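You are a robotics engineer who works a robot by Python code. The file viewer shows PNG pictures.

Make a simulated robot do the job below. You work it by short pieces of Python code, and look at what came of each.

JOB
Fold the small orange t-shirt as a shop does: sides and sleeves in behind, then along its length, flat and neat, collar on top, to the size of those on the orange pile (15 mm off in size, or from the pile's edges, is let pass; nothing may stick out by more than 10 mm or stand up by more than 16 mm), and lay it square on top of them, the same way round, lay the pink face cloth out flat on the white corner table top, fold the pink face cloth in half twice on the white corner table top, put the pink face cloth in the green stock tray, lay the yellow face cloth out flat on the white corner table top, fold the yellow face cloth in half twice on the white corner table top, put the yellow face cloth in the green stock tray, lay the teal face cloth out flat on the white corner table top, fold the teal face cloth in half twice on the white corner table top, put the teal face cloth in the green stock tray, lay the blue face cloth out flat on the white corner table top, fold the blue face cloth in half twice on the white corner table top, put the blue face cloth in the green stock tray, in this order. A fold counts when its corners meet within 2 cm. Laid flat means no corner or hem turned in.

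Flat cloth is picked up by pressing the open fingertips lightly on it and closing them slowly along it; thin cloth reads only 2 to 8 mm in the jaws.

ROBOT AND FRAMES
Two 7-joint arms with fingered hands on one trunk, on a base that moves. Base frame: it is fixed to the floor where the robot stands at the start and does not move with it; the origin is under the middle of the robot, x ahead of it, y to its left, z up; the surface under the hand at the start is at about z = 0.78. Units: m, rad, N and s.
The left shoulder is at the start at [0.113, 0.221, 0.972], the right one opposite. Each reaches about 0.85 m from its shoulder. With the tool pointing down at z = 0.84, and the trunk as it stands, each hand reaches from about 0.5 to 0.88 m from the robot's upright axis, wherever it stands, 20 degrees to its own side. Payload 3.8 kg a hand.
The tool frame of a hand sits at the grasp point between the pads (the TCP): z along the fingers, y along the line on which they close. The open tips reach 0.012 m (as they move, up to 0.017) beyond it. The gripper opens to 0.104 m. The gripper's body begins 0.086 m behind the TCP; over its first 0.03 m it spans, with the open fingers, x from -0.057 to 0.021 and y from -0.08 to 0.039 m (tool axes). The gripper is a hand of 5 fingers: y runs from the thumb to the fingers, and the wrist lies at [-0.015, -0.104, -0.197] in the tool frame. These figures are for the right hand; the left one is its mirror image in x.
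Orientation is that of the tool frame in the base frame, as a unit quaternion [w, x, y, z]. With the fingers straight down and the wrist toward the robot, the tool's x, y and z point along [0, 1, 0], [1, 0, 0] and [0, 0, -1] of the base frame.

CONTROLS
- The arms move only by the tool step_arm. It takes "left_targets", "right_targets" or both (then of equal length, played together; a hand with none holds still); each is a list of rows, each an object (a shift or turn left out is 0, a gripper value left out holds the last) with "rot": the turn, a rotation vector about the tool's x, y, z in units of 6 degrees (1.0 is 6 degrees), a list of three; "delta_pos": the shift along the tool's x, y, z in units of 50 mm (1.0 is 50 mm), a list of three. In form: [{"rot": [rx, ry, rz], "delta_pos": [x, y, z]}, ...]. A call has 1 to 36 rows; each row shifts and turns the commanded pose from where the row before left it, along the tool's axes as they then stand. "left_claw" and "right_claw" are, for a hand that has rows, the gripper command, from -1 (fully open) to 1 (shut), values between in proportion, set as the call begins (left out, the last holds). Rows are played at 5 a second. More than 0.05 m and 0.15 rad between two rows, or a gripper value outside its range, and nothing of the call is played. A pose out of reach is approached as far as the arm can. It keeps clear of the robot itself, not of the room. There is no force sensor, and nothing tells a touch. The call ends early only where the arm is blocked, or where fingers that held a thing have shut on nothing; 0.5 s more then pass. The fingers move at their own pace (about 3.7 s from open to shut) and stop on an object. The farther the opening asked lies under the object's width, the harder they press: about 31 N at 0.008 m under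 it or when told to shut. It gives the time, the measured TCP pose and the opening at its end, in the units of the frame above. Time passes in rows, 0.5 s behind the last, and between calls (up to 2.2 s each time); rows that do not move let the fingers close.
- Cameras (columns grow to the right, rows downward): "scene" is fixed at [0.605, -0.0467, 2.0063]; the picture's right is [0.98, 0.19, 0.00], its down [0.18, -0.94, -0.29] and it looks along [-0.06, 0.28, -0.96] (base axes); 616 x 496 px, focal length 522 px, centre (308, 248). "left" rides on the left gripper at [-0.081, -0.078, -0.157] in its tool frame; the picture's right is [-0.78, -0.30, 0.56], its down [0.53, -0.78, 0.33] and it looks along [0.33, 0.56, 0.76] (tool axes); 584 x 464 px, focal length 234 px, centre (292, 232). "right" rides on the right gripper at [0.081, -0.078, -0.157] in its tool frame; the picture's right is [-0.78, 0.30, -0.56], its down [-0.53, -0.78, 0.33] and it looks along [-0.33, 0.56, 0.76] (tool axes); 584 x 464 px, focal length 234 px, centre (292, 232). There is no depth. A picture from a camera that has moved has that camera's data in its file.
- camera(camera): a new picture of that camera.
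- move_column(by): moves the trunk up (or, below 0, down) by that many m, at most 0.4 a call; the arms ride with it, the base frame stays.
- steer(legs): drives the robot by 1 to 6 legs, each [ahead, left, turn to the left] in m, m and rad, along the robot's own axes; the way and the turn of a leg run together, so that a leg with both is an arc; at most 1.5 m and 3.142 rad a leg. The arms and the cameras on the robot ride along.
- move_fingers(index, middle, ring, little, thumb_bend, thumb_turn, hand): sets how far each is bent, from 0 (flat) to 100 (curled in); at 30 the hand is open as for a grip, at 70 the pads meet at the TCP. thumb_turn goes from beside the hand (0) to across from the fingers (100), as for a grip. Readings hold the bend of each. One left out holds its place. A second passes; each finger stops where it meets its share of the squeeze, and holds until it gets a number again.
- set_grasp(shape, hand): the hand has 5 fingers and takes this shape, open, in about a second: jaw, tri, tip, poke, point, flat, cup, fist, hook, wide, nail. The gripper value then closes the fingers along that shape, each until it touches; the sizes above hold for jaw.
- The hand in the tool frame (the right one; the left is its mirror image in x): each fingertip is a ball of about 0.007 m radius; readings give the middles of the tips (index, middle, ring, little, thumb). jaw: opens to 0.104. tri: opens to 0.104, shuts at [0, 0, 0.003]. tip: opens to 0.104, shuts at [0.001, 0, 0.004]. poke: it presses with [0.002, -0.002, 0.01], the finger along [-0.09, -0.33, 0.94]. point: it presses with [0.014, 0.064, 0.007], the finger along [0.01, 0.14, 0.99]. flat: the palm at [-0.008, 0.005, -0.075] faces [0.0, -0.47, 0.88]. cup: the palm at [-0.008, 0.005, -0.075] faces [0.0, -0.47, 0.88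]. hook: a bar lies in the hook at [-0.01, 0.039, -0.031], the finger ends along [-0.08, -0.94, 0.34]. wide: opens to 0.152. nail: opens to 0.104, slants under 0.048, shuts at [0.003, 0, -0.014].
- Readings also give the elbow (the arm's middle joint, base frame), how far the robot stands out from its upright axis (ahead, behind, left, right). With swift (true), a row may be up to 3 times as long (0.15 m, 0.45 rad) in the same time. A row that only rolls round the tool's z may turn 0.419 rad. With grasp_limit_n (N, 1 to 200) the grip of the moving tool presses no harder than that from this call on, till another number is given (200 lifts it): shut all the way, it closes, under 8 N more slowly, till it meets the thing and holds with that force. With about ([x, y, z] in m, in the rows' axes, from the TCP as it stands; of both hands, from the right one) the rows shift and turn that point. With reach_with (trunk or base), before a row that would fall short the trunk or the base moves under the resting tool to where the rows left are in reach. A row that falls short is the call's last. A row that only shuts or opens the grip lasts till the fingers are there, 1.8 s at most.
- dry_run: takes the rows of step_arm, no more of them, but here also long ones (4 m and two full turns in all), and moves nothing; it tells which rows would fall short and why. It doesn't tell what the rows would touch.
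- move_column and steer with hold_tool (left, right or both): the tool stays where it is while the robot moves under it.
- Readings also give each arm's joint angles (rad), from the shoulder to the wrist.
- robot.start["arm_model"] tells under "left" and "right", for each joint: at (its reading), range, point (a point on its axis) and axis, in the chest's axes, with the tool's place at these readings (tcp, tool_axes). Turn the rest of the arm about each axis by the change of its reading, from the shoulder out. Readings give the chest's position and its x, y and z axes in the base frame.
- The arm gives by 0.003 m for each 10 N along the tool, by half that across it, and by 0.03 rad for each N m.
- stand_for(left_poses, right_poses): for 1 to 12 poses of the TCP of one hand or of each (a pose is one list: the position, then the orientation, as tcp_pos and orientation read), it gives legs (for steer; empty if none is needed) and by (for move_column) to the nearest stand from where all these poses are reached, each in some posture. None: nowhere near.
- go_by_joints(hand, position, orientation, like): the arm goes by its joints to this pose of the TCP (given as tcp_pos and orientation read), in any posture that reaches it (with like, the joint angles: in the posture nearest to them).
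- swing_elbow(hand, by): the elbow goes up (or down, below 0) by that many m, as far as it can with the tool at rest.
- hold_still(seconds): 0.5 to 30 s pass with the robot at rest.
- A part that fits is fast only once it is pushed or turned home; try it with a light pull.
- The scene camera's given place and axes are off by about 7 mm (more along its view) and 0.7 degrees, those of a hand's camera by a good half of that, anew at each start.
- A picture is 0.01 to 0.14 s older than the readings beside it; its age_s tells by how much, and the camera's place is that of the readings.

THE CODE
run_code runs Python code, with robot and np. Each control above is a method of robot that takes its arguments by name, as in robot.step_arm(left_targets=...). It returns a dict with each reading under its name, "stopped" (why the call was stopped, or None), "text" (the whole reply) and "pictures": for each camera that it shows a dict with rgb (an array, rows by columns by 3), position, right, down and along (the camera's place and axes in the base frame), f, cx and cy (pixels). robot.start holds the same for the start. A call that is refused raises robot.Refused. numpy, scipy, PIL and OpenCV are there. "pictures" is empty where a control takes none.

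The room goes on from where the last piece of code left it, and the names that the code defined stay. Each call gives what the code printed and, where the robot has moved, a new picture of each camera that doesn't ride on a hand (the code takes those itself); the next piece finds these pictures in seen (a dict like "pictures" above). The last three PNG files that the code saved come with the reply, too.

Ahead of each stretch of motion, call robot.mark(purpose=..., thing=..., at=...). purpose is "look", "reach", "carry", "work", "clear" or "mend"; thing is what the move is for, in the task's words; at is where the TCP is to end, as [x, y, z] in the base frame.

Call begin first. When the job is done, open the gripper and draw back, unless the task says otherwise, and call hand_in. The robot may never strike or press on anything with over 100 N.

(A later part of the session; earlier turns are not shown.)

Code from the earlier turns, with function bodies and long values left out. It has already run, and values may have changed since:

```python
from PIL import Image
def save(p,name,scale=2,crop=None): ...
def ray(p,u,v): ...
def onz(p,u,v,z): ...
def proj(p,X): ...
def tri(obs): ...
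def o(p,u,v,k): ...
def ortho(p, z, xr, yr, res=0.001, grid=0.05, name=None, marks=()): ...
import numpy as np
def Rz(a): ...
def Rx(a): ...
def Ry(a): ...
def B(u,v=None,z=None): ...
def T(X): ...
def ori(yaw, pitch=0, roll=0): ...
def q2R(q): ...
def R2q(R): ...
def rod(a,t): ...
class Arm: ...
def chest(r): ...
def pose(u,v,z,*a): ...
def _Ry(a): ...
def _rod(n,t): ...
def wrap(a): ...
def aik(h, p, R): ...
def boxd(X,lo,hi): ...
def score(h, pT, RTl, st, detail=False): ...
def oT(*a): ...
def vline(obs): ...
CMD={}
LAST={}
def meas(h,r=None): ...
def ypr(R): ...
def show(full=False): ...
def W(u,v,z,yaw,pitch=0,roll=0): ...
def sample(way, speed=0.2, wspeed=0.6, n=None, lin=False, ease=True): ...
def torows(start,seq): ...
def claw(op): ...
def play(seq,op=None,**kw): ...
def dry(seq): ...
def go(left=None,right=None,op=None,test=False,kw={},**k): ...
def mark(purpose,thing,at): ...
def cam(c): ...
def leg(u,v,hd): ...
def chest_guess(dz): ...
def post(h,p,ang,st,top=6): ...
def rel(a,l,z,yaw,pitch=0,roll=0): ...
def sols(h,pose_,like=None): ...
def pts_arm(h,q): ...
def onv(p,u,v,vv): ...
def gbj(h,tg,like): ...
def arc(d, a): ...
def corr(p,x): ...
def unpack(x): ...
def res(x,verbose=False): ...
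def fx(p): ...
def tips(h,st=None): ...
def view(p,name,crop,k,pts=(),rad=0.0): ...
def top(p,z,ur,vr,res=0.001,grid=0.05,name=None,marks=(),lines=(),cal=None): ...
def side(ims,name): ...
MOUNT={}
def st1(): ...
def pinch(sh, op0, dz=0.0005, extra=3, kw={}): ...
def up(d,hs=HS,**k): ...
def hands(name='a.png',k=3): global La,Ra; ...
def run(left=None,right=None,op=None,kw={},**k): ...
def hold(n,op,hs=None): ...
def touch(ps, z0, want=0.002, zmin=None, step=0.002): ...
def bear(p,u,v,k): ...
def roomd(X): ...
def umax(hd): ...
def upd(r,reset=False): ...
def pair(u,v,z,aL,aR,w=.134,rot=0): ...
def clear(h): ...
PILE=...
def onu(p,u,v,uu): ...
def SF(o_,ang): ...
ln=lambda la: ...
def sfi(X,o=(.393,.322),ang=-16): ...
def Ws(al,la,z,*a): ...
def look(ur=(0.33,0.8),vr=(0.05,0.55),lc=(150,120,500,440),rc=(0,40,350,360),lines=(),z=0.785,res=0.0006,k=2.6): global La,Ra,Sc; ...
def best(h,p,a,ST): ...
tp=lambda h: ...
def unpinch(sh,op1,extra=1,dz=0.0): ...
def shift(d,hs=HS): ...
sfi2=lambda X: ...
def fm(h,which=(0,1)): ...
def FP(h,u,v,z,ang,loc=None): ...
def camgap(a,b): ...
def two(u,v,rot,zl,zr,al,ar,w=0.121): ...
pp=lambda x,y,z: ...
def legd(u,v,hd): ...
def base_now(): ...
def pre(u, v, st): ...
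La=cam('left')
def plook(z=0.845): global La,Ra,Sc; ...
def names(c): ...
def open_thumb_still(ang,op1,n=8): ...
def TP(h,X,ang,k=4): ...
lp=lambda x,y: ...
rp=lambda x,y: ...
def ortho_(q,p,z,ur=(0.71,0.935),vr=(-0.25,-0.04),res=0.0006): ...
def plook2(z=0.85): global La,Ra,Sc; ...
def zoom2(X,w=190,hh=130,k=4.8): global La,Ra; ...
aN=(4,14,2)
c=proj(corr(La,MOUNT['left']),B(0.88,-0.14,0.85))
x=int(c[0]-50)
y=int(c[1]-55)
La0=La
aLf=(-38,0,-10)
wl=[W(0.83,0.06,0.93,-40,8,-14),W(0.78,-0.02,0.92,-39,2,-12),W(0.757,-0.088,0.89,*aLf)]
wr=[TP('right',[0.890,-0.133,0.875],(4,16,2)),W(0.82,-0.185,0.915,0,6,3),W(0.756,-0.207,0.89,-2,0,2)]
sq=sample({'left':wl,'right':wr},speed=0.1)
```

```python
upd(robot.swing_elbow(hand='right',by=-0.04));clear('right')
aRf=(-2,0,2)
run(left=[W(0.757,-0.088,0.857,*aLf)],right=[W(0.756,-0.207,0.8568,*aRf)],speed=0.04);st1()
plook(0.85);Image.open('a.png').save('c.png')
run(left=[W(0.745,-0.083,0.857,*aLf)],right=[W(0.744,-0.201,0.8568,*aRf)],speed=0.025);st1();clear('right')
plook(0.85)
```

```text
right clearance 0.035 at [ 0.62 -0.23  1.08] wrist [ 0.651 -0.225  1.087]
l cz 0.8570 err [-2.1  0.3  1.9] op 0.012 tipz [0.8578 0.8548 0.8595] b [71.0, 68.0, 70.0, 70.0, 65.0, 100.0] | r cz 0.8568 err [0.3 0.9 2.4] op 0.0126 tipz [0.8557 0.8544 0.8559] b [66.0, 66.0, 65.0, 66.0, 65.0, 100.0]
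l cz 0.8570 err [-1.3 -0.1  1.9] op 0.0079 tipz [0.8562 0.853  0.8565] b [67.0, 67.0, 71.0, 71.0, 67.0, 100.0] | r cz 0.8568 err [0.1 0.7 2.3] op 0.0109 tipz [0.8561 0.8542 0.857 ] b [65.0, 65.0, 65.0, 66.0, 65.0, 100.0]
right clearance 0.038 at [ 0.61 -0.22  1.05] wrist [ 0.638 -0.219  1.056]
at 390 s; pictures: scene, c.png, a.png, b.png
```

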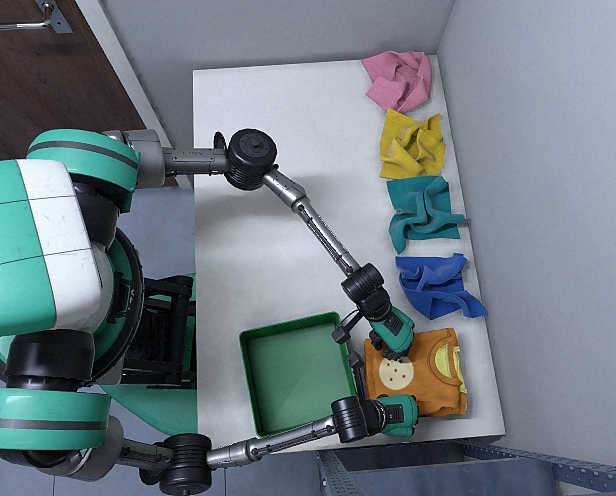

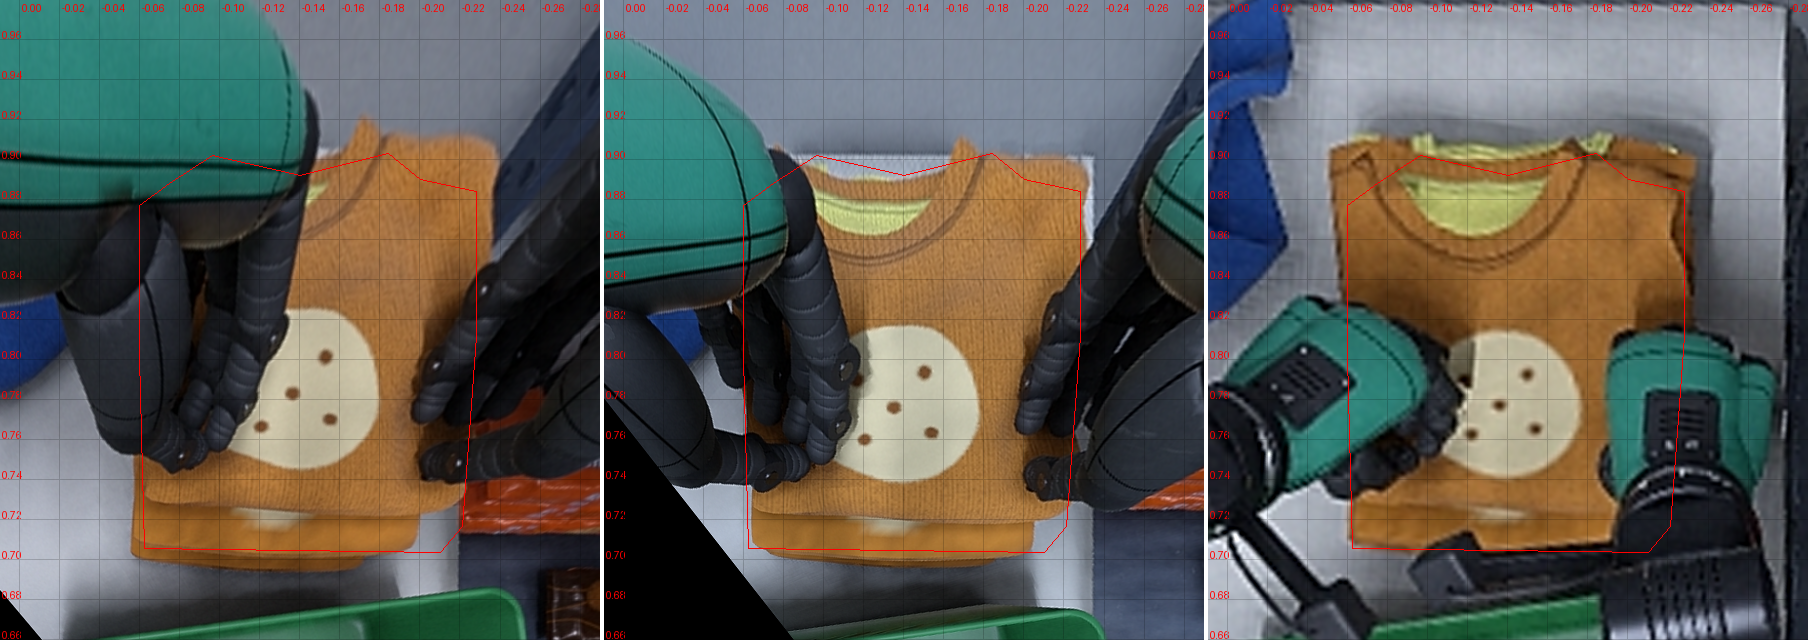

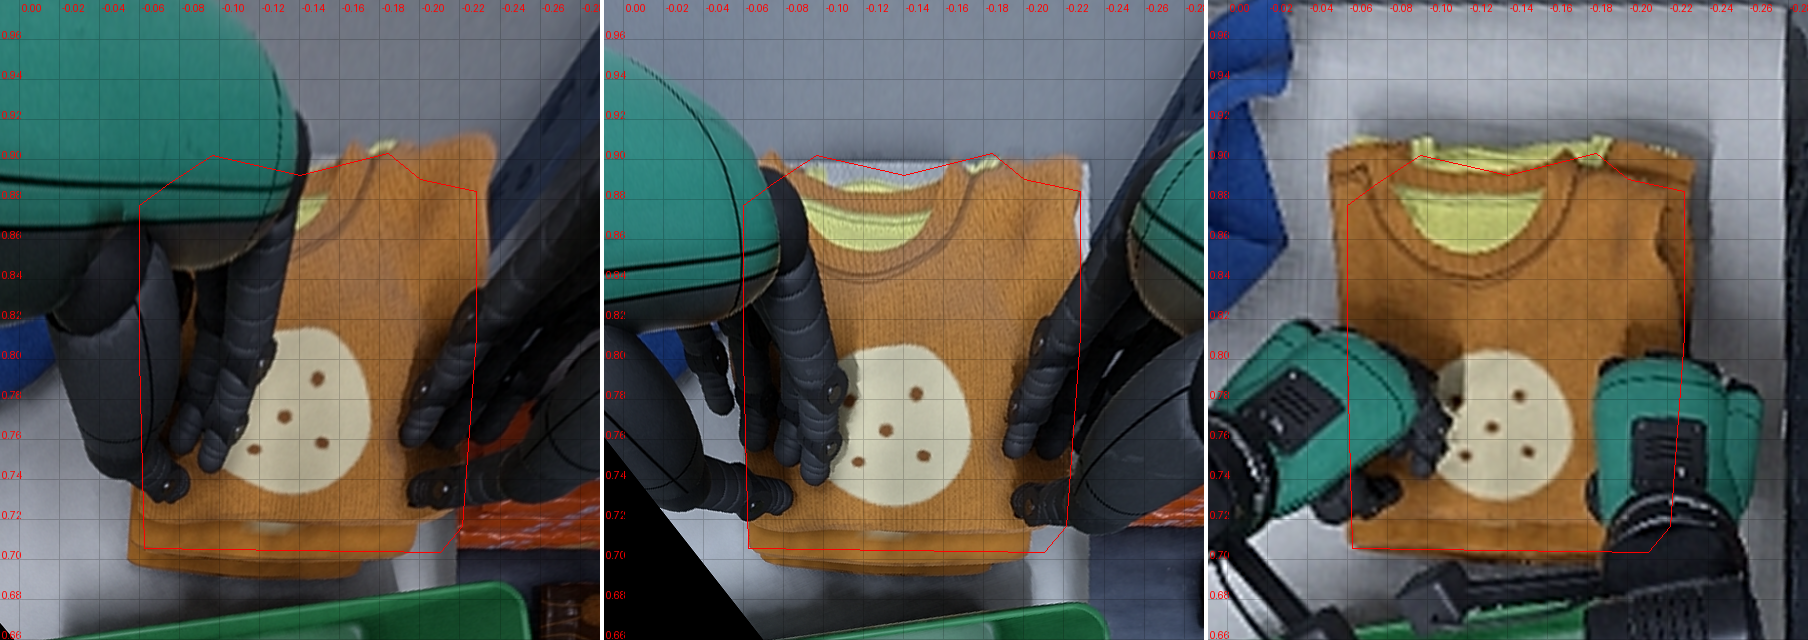

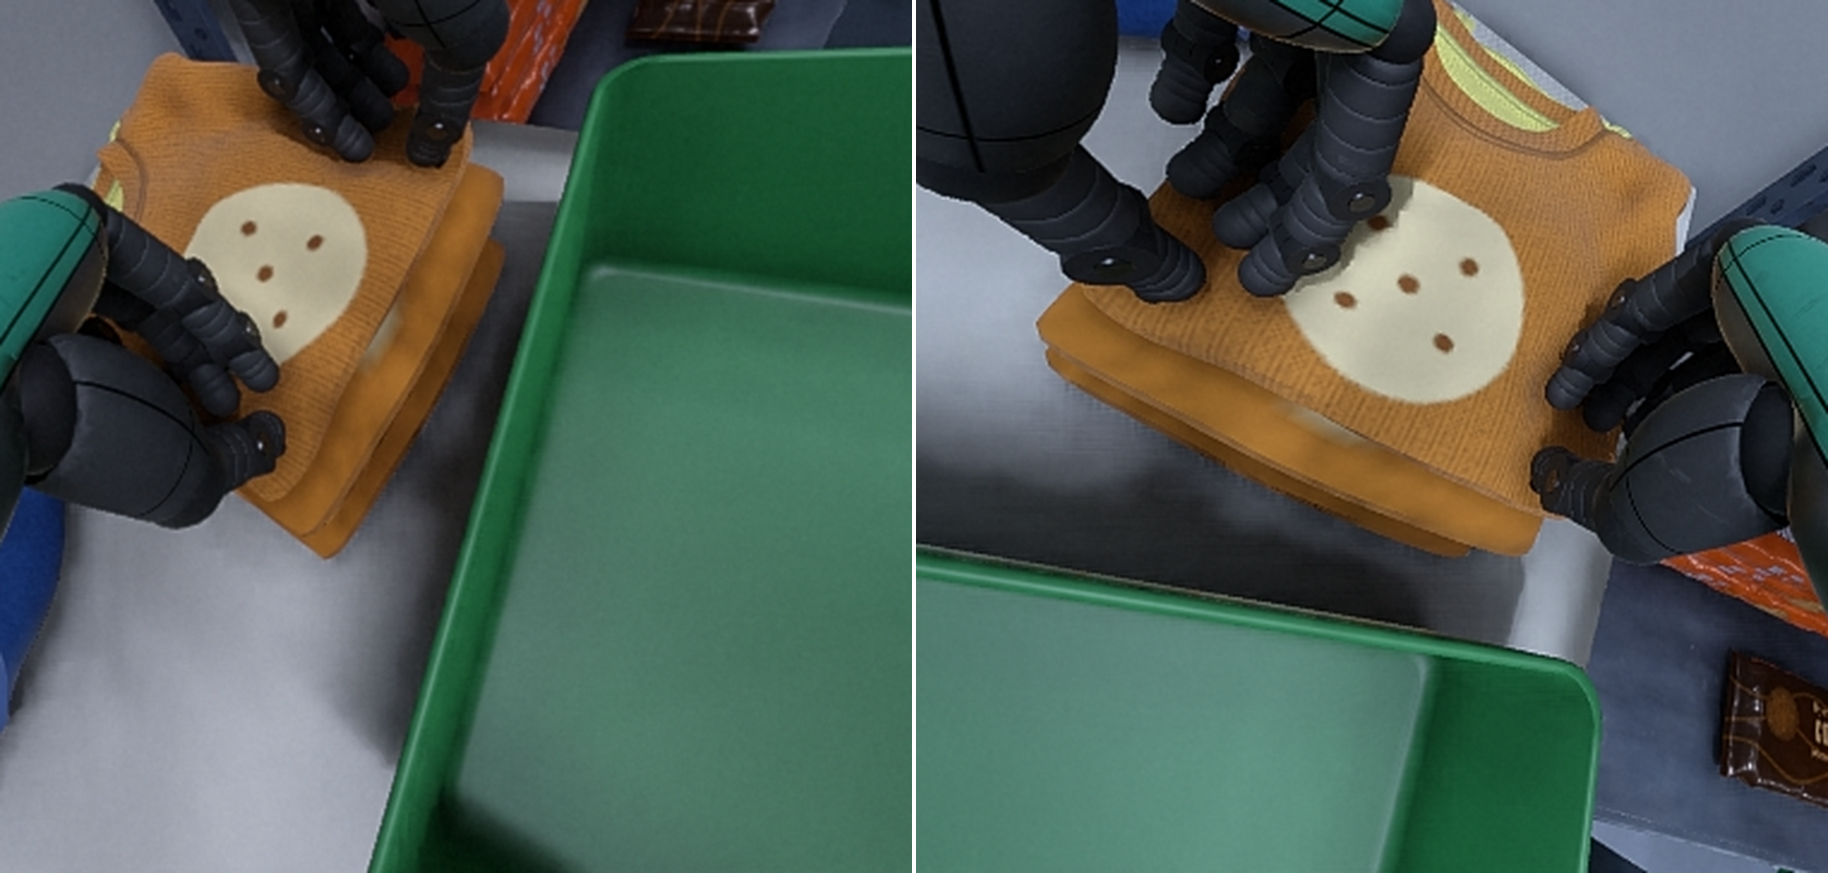

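```python
mark('mend','orange pile back to its place',W(0.772,-0.086,0.853,*aLf))
run(left=[W(0.745,-0.083,0.853,*aLf)],right=[W(0.744,-0.201,0.8535,*aRf)],speed=0.03);st1()
run(left=[W(0.771,-0.085,0.853,*aLf)],right=[W(0.772,-0.203,0.8535,*aRf)],speed=0.025);st1();clear('right')
PP=[list(PILE)+[PILE[0]]]
plook(0.85)
```

```text
l cz 0.8530 err [-1.1 -0.4  4.7] op 0.0058 tipz [0.855  0.8518 0.8552] b [68.0, 68.0, 71.0, 71.0, 68.0, 100.0] | r cz 0.8535 err [-0.2  0.5  3.4] op 0.0126 tipz [0.8539 0.8542 0.8548] b [66.0, 66.0, 65.0, 66.0, 65.0, 100.0]
l cz 0.8530 err [-3.1 -0.   3.9] op 0.0013 tipz [0.8541 0.8526 0.8534] b [70.0, 71.0, 71.0, 71.0, 70.0, 100.0] | r cz 0.8535 err [-1.6  1.1  3.5] op 0.0147 tipz [0.854  0.853  0.8548] b [66.0, 65.0, 65.0, 66.0, 64.0, 100.0]
right clearance 0.038 at [ 0.64 -0.23  1.05] wrist [ 0.665 -0.22   1.054]
at 393 s; pictures: scene, a.png, b.png
```

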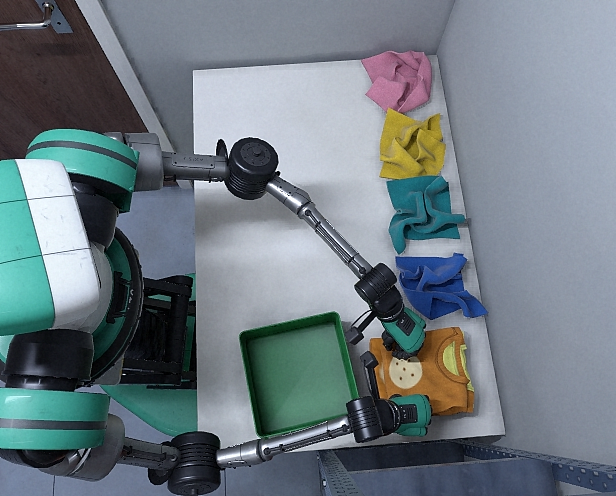

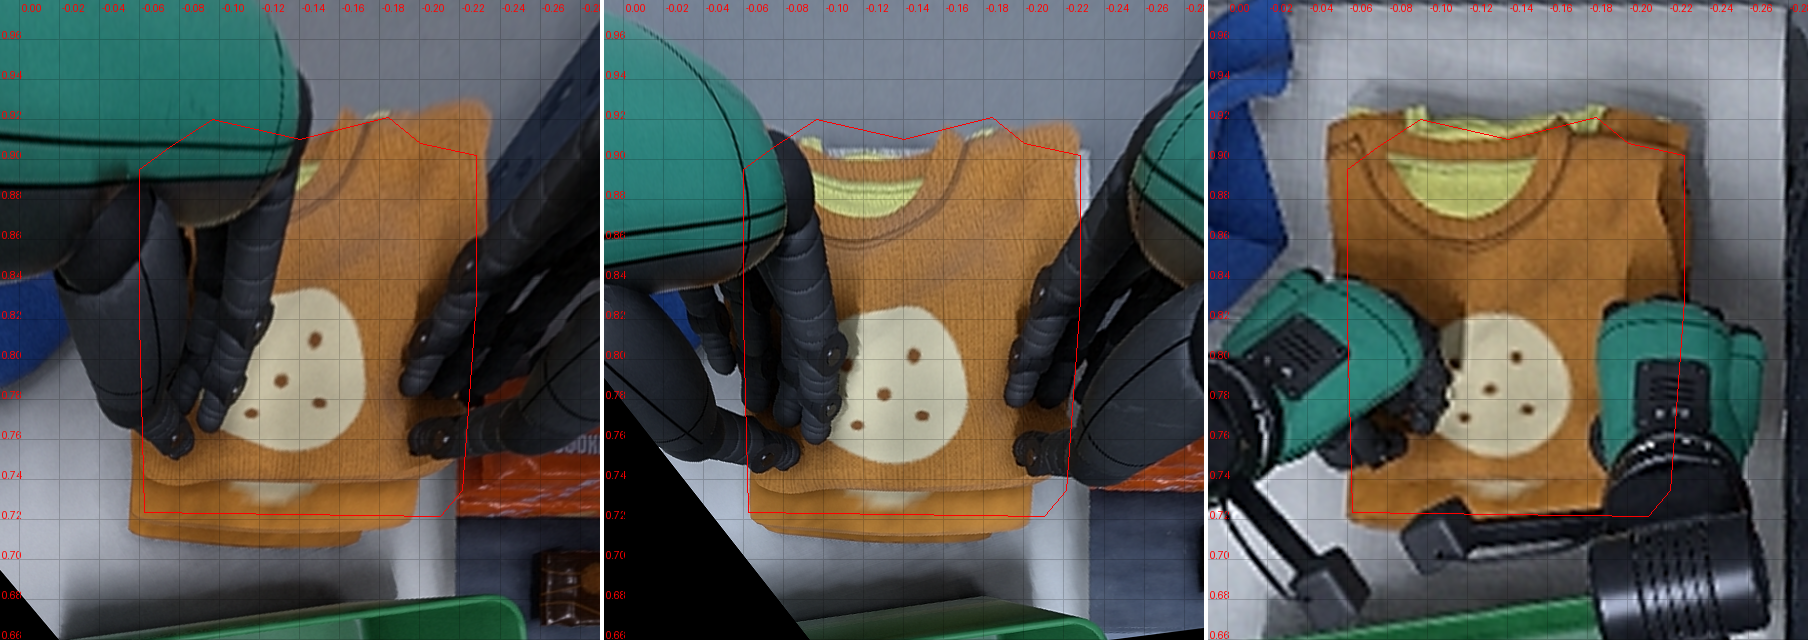

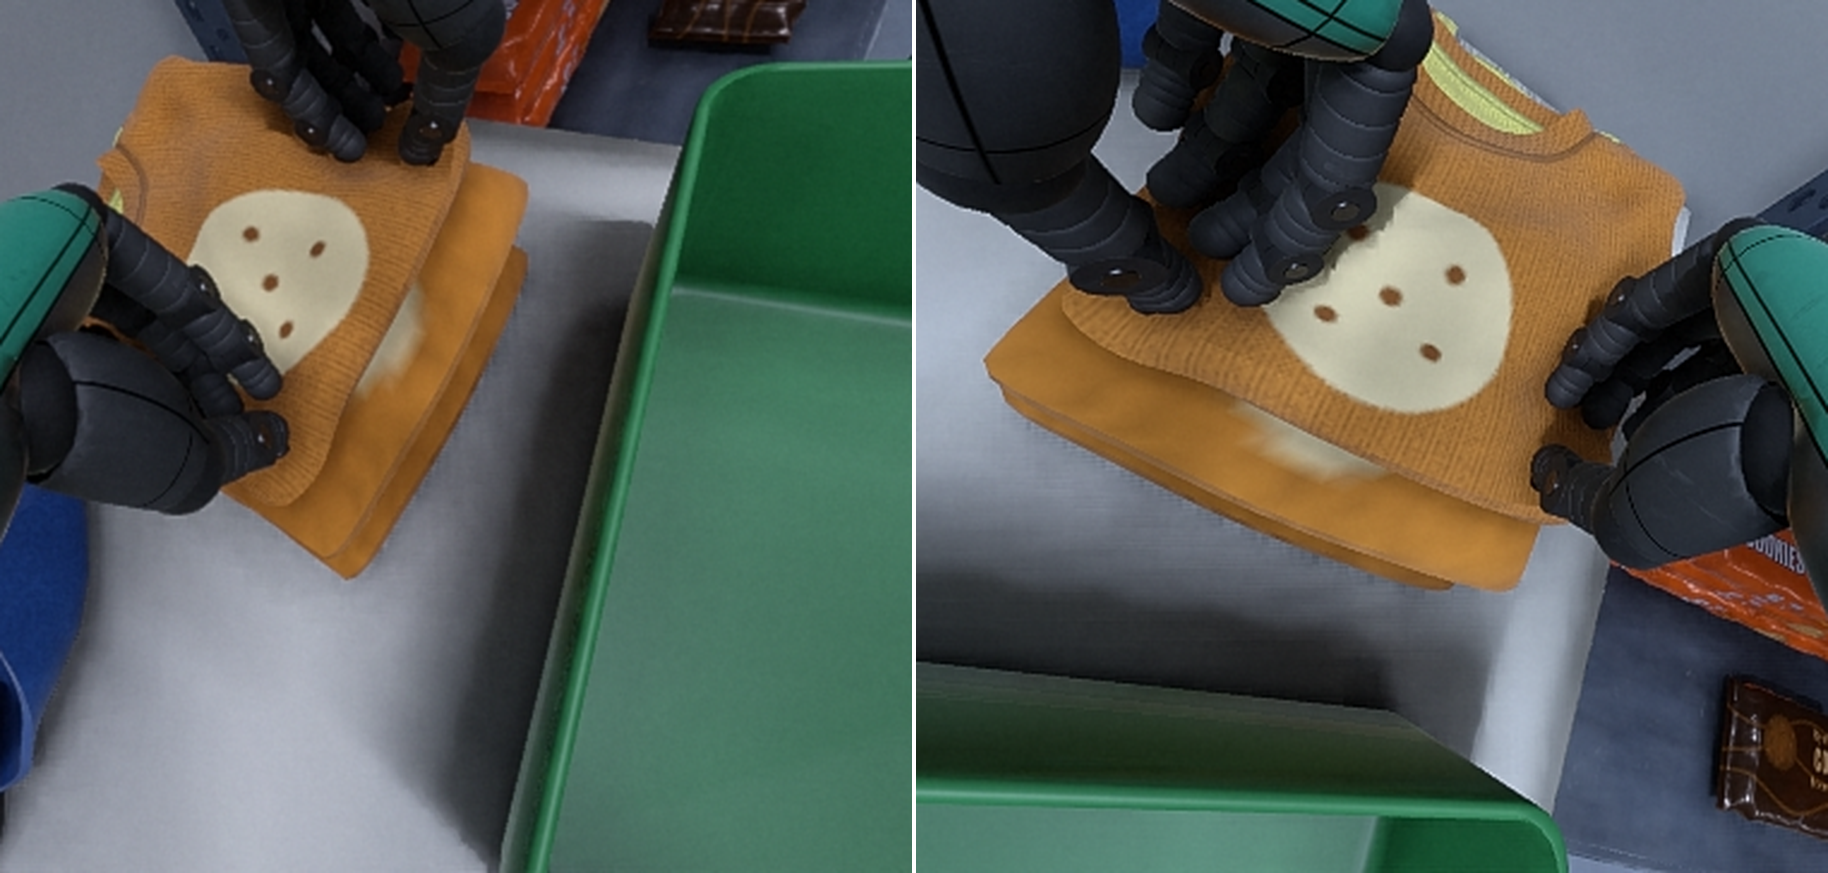

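```python
aLg=(-27,9,-13);aRg=(-1,9,4);gl=(0.7475,-0.077);gr=(0.750,-0.200)
print(camgap(W(*gl,0.85,*aLg),W(*gr,0.85,*aRg)))
mark('mend','orange t-shirt: corners of the fold',W(*gl,0.852,*aLg))
run(left=[W(0.77,-0.084,0.872,*aLf),W(gl[0]+0.003,gl[1],0.875,*aLg)],right=[W(0.771,-0.203,0.872,*aRf),W(gr[0]+0.003,gr[1],0.875,*aRg)],speed=0.04,op={'left':0.028,'right':0.028});clear('right')
hold(1,{'left':0.028,'right':0.028});st1()
Sc=cam('scene');La=cam('left');Ra=cam('right')
mk=tp('left')+tp('right');kw_=dict(res=0.00025,grid=0.01,marks=mk)
side([top(La,0.848,(0.67,0.80),(-0.25,-0.03),cal=MOUNT['left'],**kw_),top(Ra,0.848,(0.67,0.80),(-0.25,-0.03),cal=MOUNT['right'],**kw_)],'c.png')
zoom2((0.74,-0.14,0.86),260,220,3.5)
```

```text
0.057330260879478005
right clearance 0.033 at [ 0.59 -0.23  1.04] wrist [ 0.618 -0.224  1.054]
l cz 0.8750 err [-1.4 -0.5  1.3] op 0.0281 tipz [0.8768 0.8734 0.8703] b [59.0, 59.0, 59.0, 59.0, 60.0, 100.0] | r cz 0.8750 err [-0.4  0.8  2.1] op 0.0291 tipz [0.8771 0.8755 0.8699] b [59.0, 59.0, 59.0, 59.0, 58.0, 100.0]
at 395 s; pictures: scene, c.png, b.png
```

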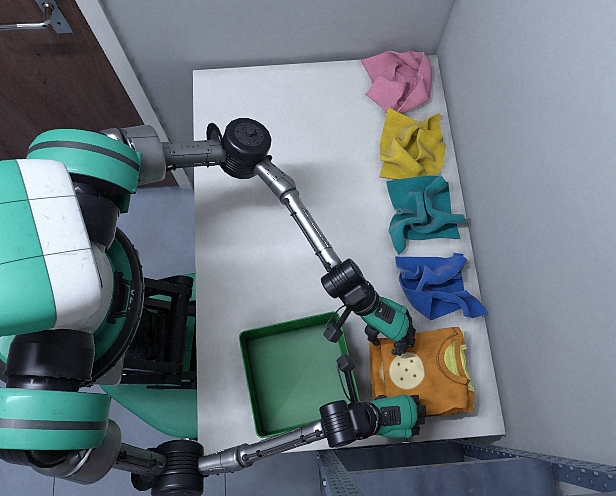

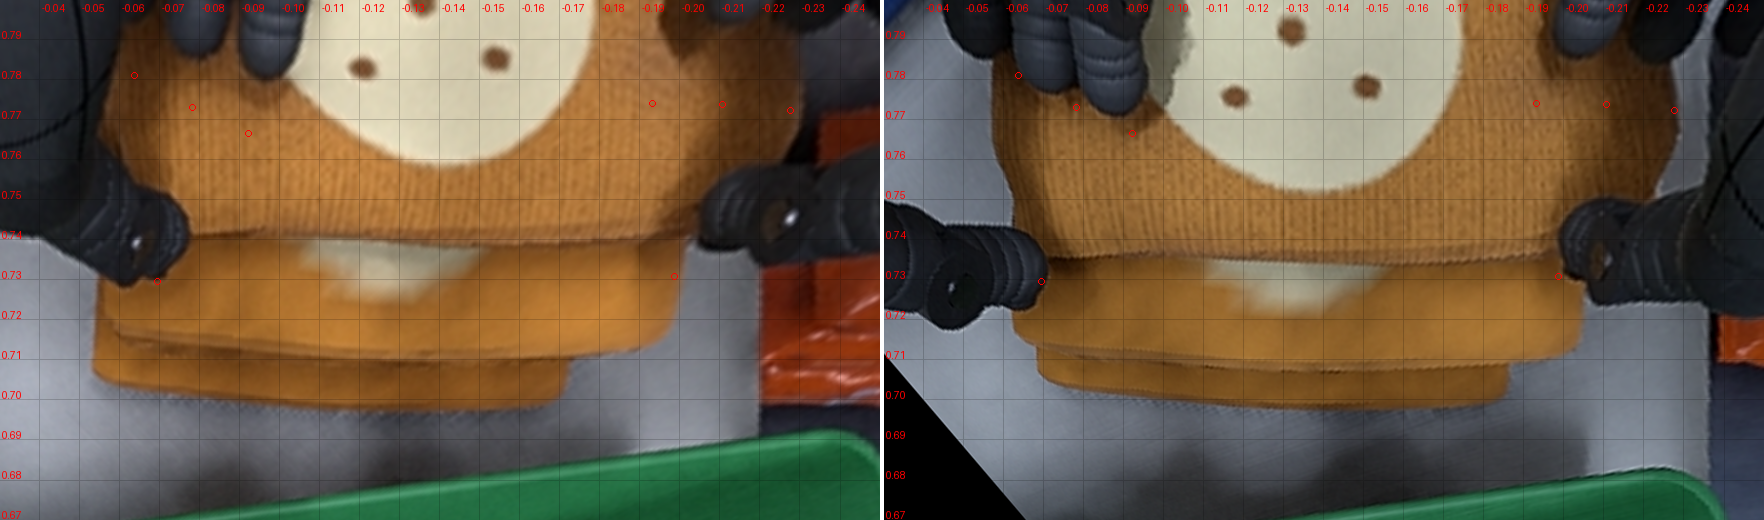

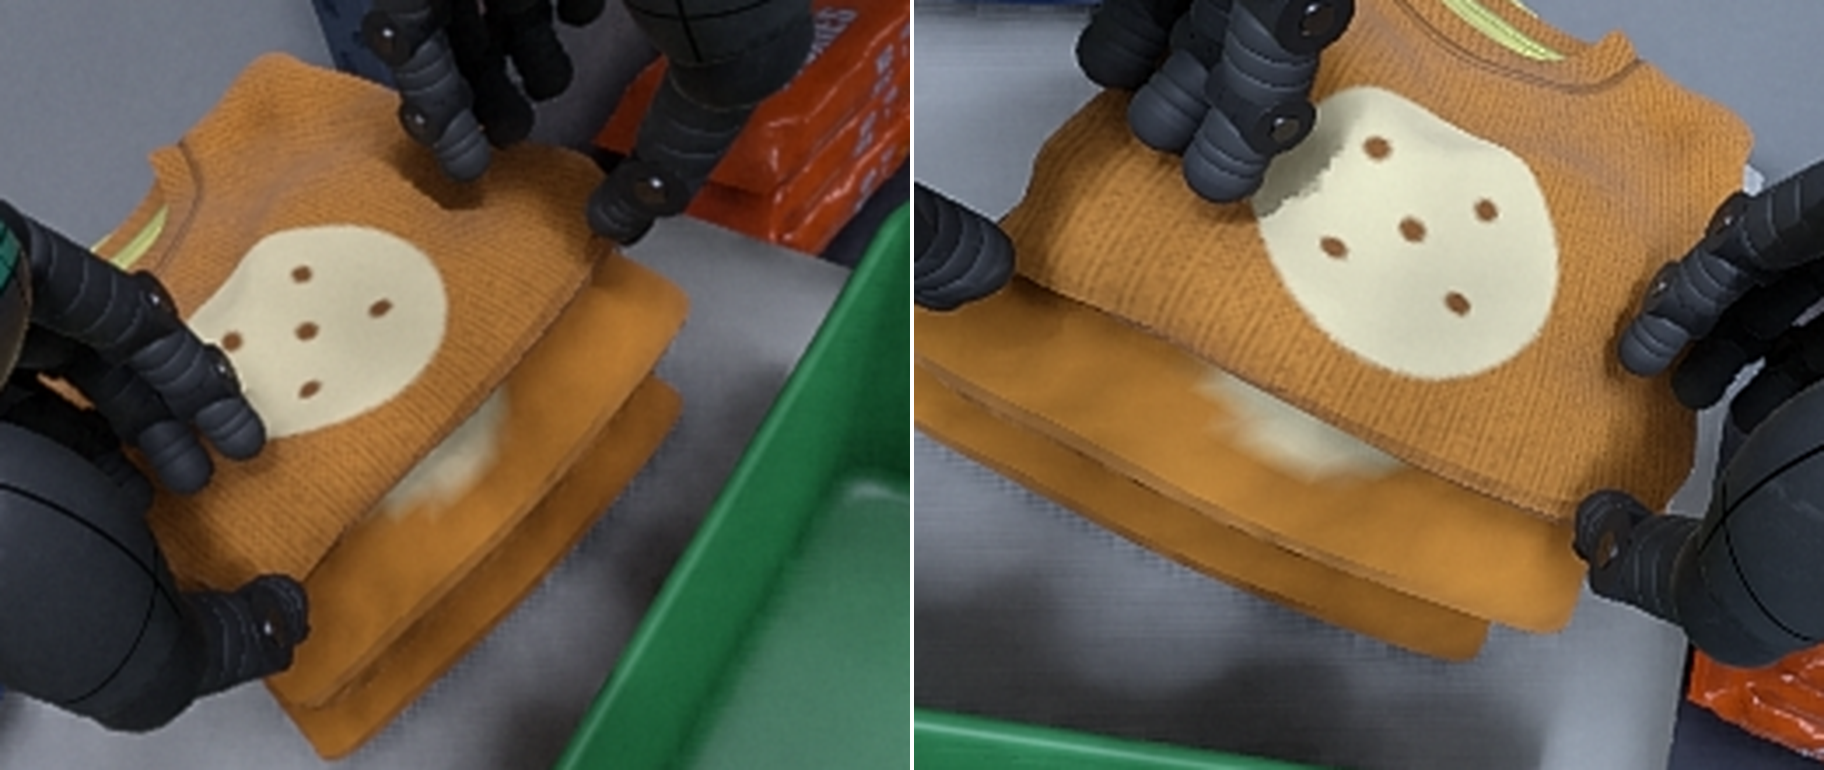

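```python
import inspect
plook2(0.85); st1(); print(tp('left'),tp('right')); print(PP)
```

```text
l cz 0.8750 err [-1.4 -0.5  1.3] op 0.0281 tipz [0.8768 0.8734 0.8703] b [59.0, 59.0, 59.0, 59.0, 60.0, 100.0] | r cz 0.8750 err [-0.4  0.8  2.1] op 0.0291 tipz [0.8771 0.8755 0.8699] b [59.0, 59.0, 59.0, 59.0, 58.0, 100.0]
[array([ 0.76660928, -0.09201584]), array([ 0.773101  , -0.07802209]), array([ 0.78102064, -0.06370526]), array([ 0.72965092, -0.06930535])] [array([ 0.77419874, -0.19306972]), array([ 0.77381596, -0.21050044]), array([ 0.77241445, -0.22753644]), array([ 0.73080236, -0.19856027])]
[[(0.724, -0.062), (0.82, -0.06), (0.895, -0.06), (0.906, -0.075), (0.92, -0.096), (0.91, -0.14), (0.921, -0.184), (0.908, -0.2), (0.902, -0.228), (0.83, -0.228), (0.735, -0.221), (0.722, -0.21), (0.724, -0.062), (0.724, -0.062)]]
at 395 s; pictures: a.png, b.png
```

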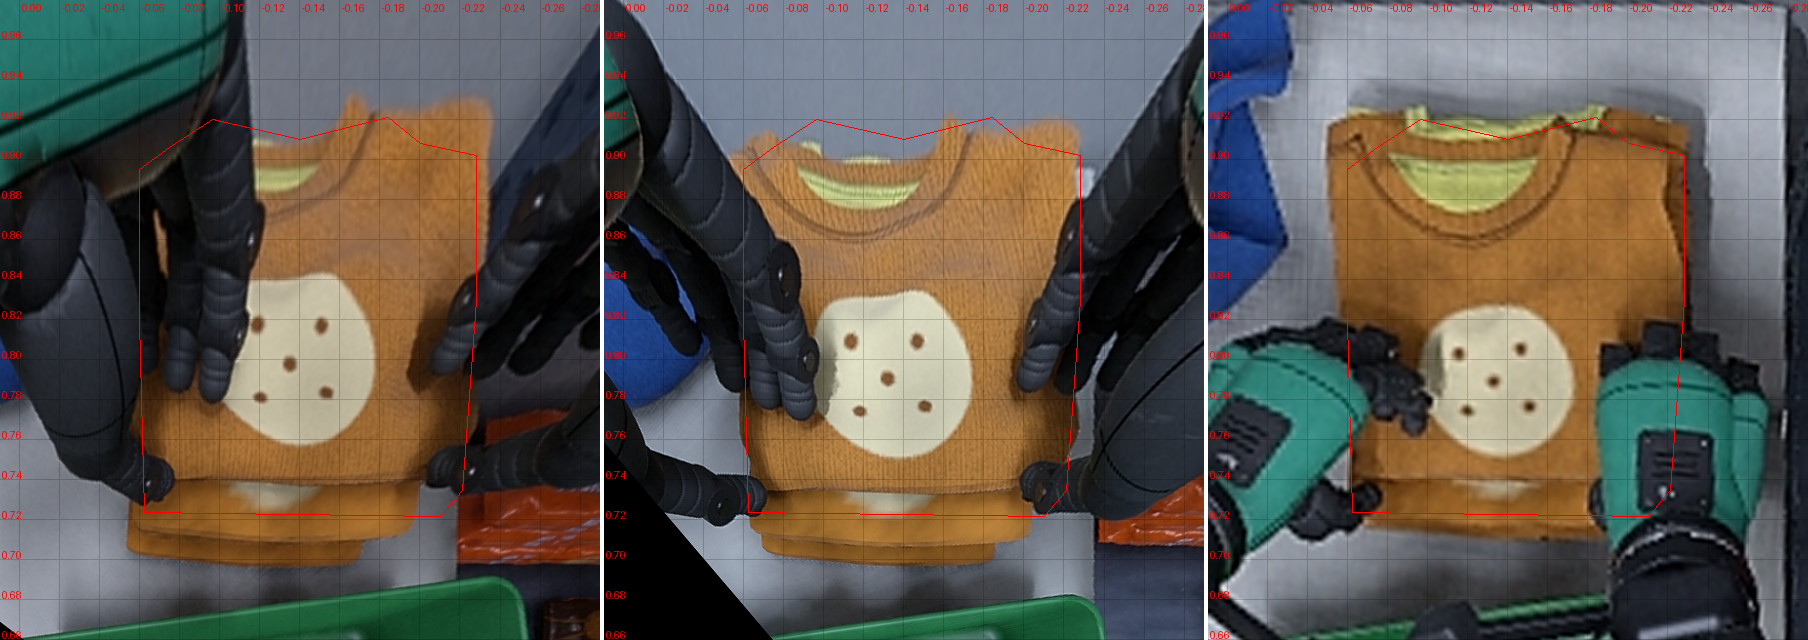

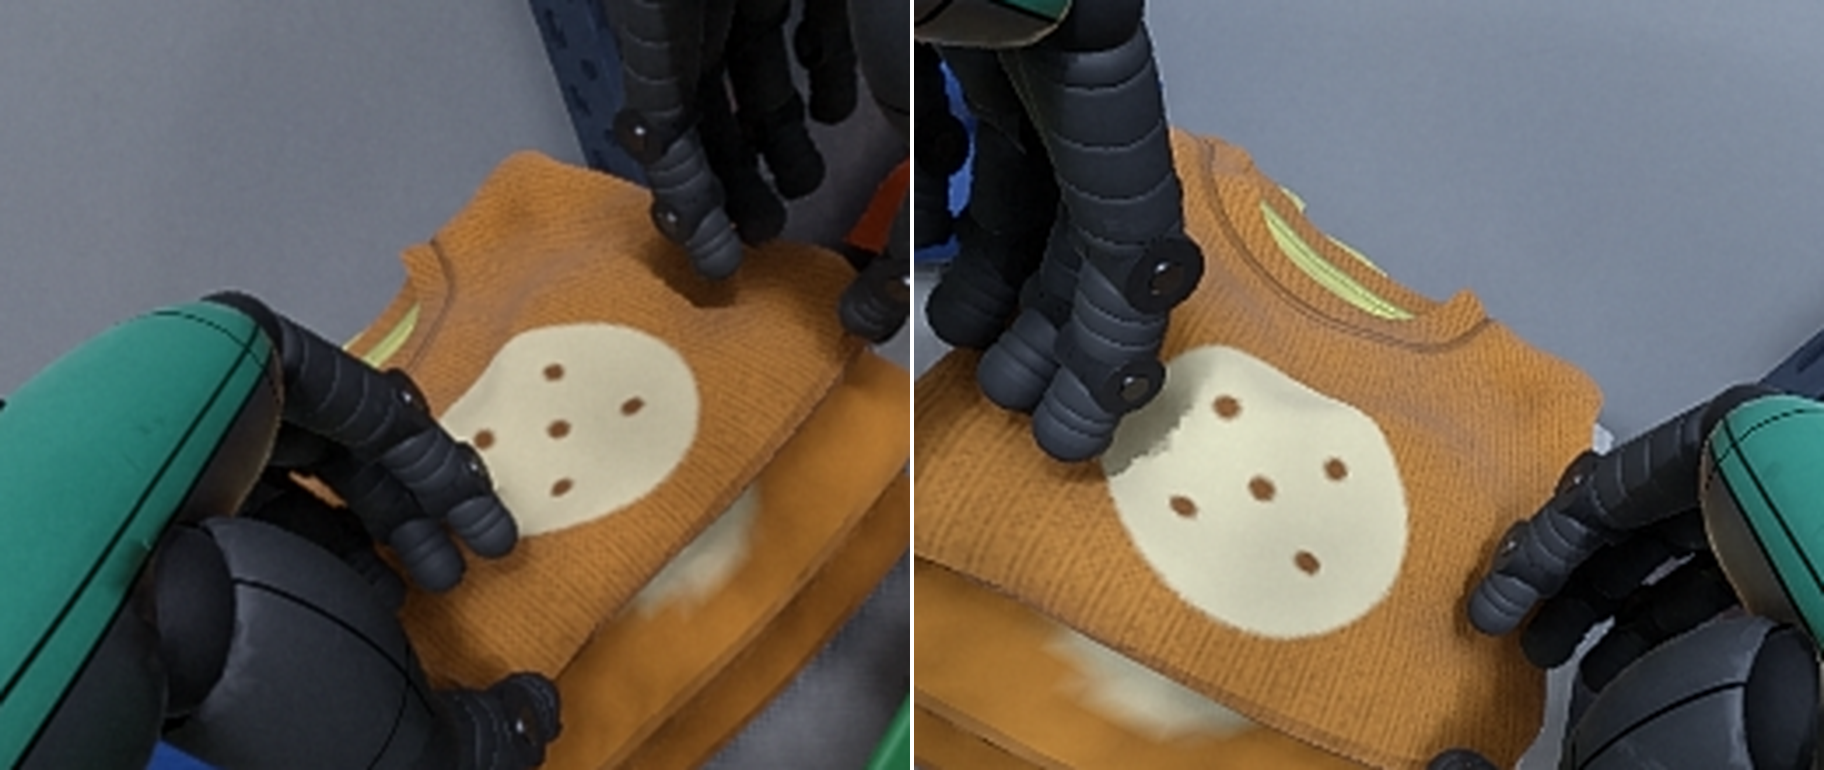

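```python
gr=(0.750,-0.196)
print(camgap(W(*gl,0.851,*aLg),W(*gr,0.851,*aRg)))
mark('mend','small orange t-shirt',W(*gr,0.851,*aRg))
run(left=[W(*gl,0.858,*aLg),W(*gl,0.851,*aLg)],right=[W(*gr,0.858,*aRg),W(*gr,0.851,*aRg)],speed=0.05)
st1(); print(tp('left'),tp('right')); clear('right')
zoom2((0.745,-0.135,0.845),w=260,hh=200,k=3.5)
```

```text
0.05351677514005015
l cz 0.8510 err [-1.4 -0.2  4.1] op 0.0283 tipz [0.8557 0.8522 0.849 ] b [59.0, 59.0, 59.0, 59.0, 60.0, 100.0] | r cz 0.8510 err [-0.5  1.   3.2] op 0.0294 tipz [0.8543 0.8527 0.8469] b [59.0, 59.0, 59.0, 59.0, 58.0, 100.0]
[array([ 0.76356982, -0.09171162]), array([ 0.77008402, -0.0777265 ]), array([ 0.77801648, -0.06341687]), array([ 0.7266507, -0.0689721])] [array([ 0.77109378, -0.18885844]), array([ 0.77074391, -0.20628863]), array([ 0.76935371, -0.22332883]), array([ 0.72773855, -0.19440841])]
right clearance 0.036 at [ 0.59 -0.23  1.02] wrist [ 0.614 -0.221  1.031]
at 396 s; pictures: scene, b.png
```

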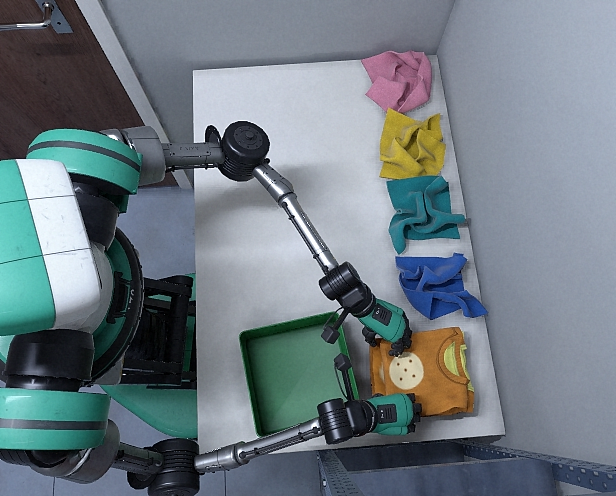

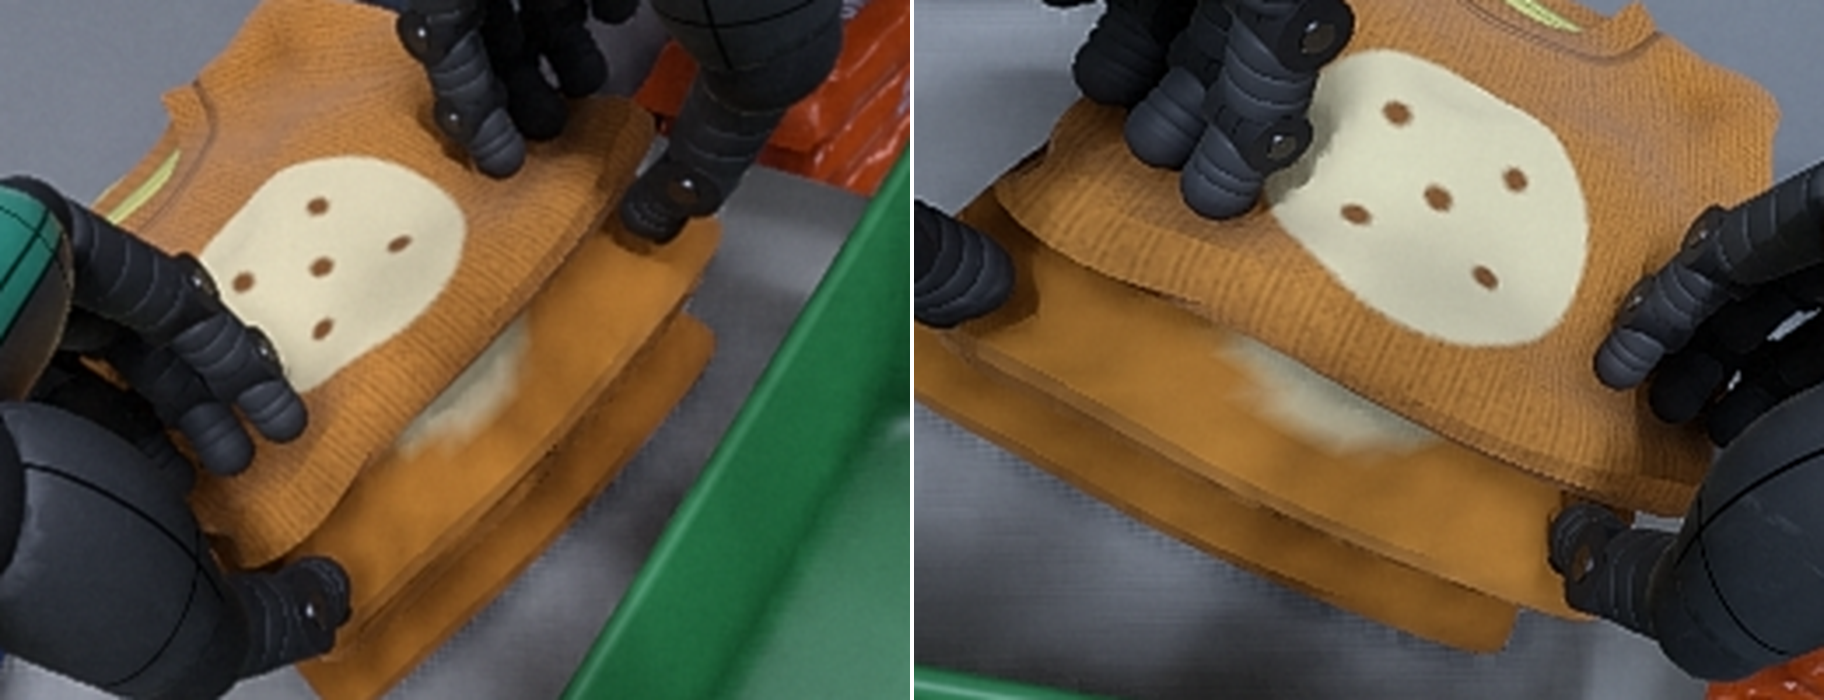

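```python
def about(h,ang,k=1,d=(0,0,0)):
    p,Rm=CMD[h];loc=np.array(LAST[h+'_fingertips'][k]);X=p+Rm@loc;R2=W(0,0,0,*ang)[1]
    return X-R2@loc+B(np.array(d,float)),R2
aLg=(-27,14,-13);aRg=(-1,12,4)
pl=about('left',aLg,d=(0,0,0.001));pr=about('right',aRg)
print(camgap(pl,pr))
run(left=[pl],right=[pr],speed=0.05)
st1()
pinch({'left':1,'right':1},0.028,dz=0.0005,kw=dict(grasp_limit_n=8))
st1();print(tp('left'),tp('right'))
zoom2((0.755,-0.135,0.845),w=260,hh=200,k=3.5)
```

```text
0.05684899368157028
l cz 0.8502 err [-2.4  0.2  3.3] op 0.0278 tipz [0.856  0.8525 0.8457] b [59.0, 59.0, 59.0, 59.0, 60.0, 100.0] | r cz 0.8499 err [-0.4  1.3  3.6] op 0.0297 tipz [0.8547 0.8532 0.8467] b [59.0, 59.0, 59.0, 59.0, 58.0, 100.0]
l cz 0.8507 err [-1.5 -0.6  6. ] op 0.0022 tipz [0.8551 0.8524 0.8504] b [71.0, 70.0, 72.0, 72.0, 64.0, 100.0] | r cz 0.8504 err [-0.6  1.4  5.6] op 0.0 tipz [0.8528 0.8512 0.8501] b [67.0, 69.0, 72.0, 72.0, 70.0, 100.0]
[array([ 0.75393953, -0.08850409]), array([ 0.76891963, -0.07736757]), array([ 0.76881894, -0.05895332]), array([ 0.74442968, -0.07768827])] [array([ 0.76945054, -0.1887754 ]), array([ 0.76965082, -0.20510614]), array([ 0.76162601, -0.22347265]), array([ 0.75195544, -0.19456909])]
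at 399 s; pictures: scene, b.png
```

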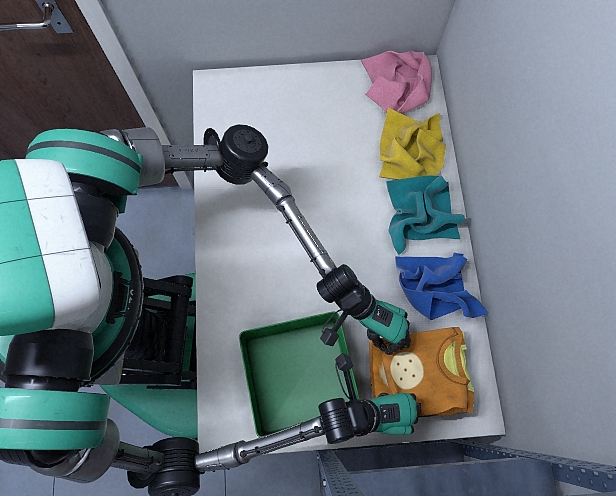

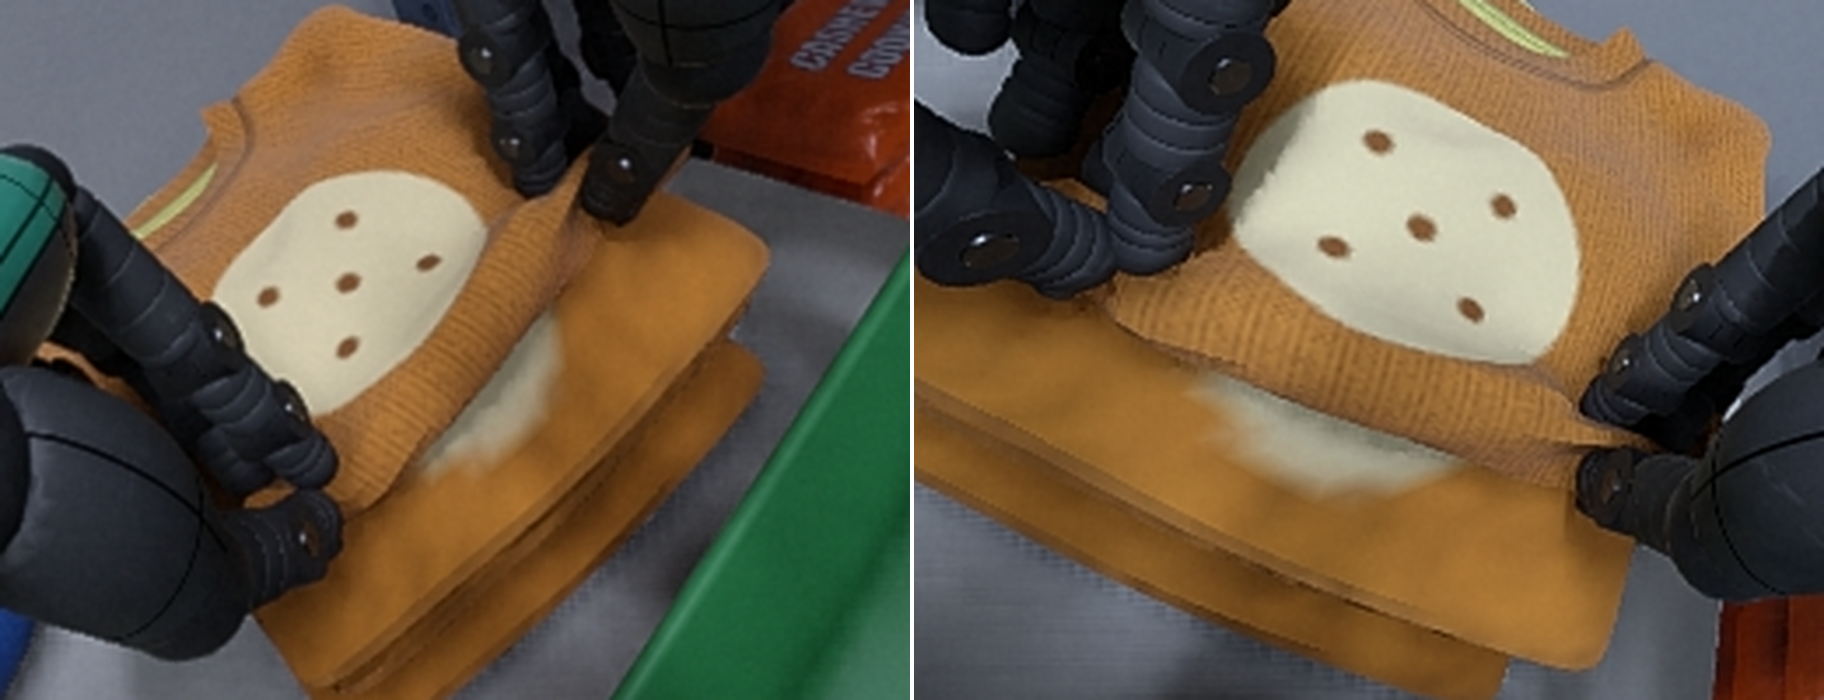

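```python
zoom2((0.752,-0.08,0.85),w=110,hh=90,k=8)
top(cam('scene'),0.85,(0.68,0.96),(-0.27,-0.01),res=0.0004,grid=0.02,name='a.png',lines=PP)
```

```text
at 399 s; pictures: b.png, a.png
```

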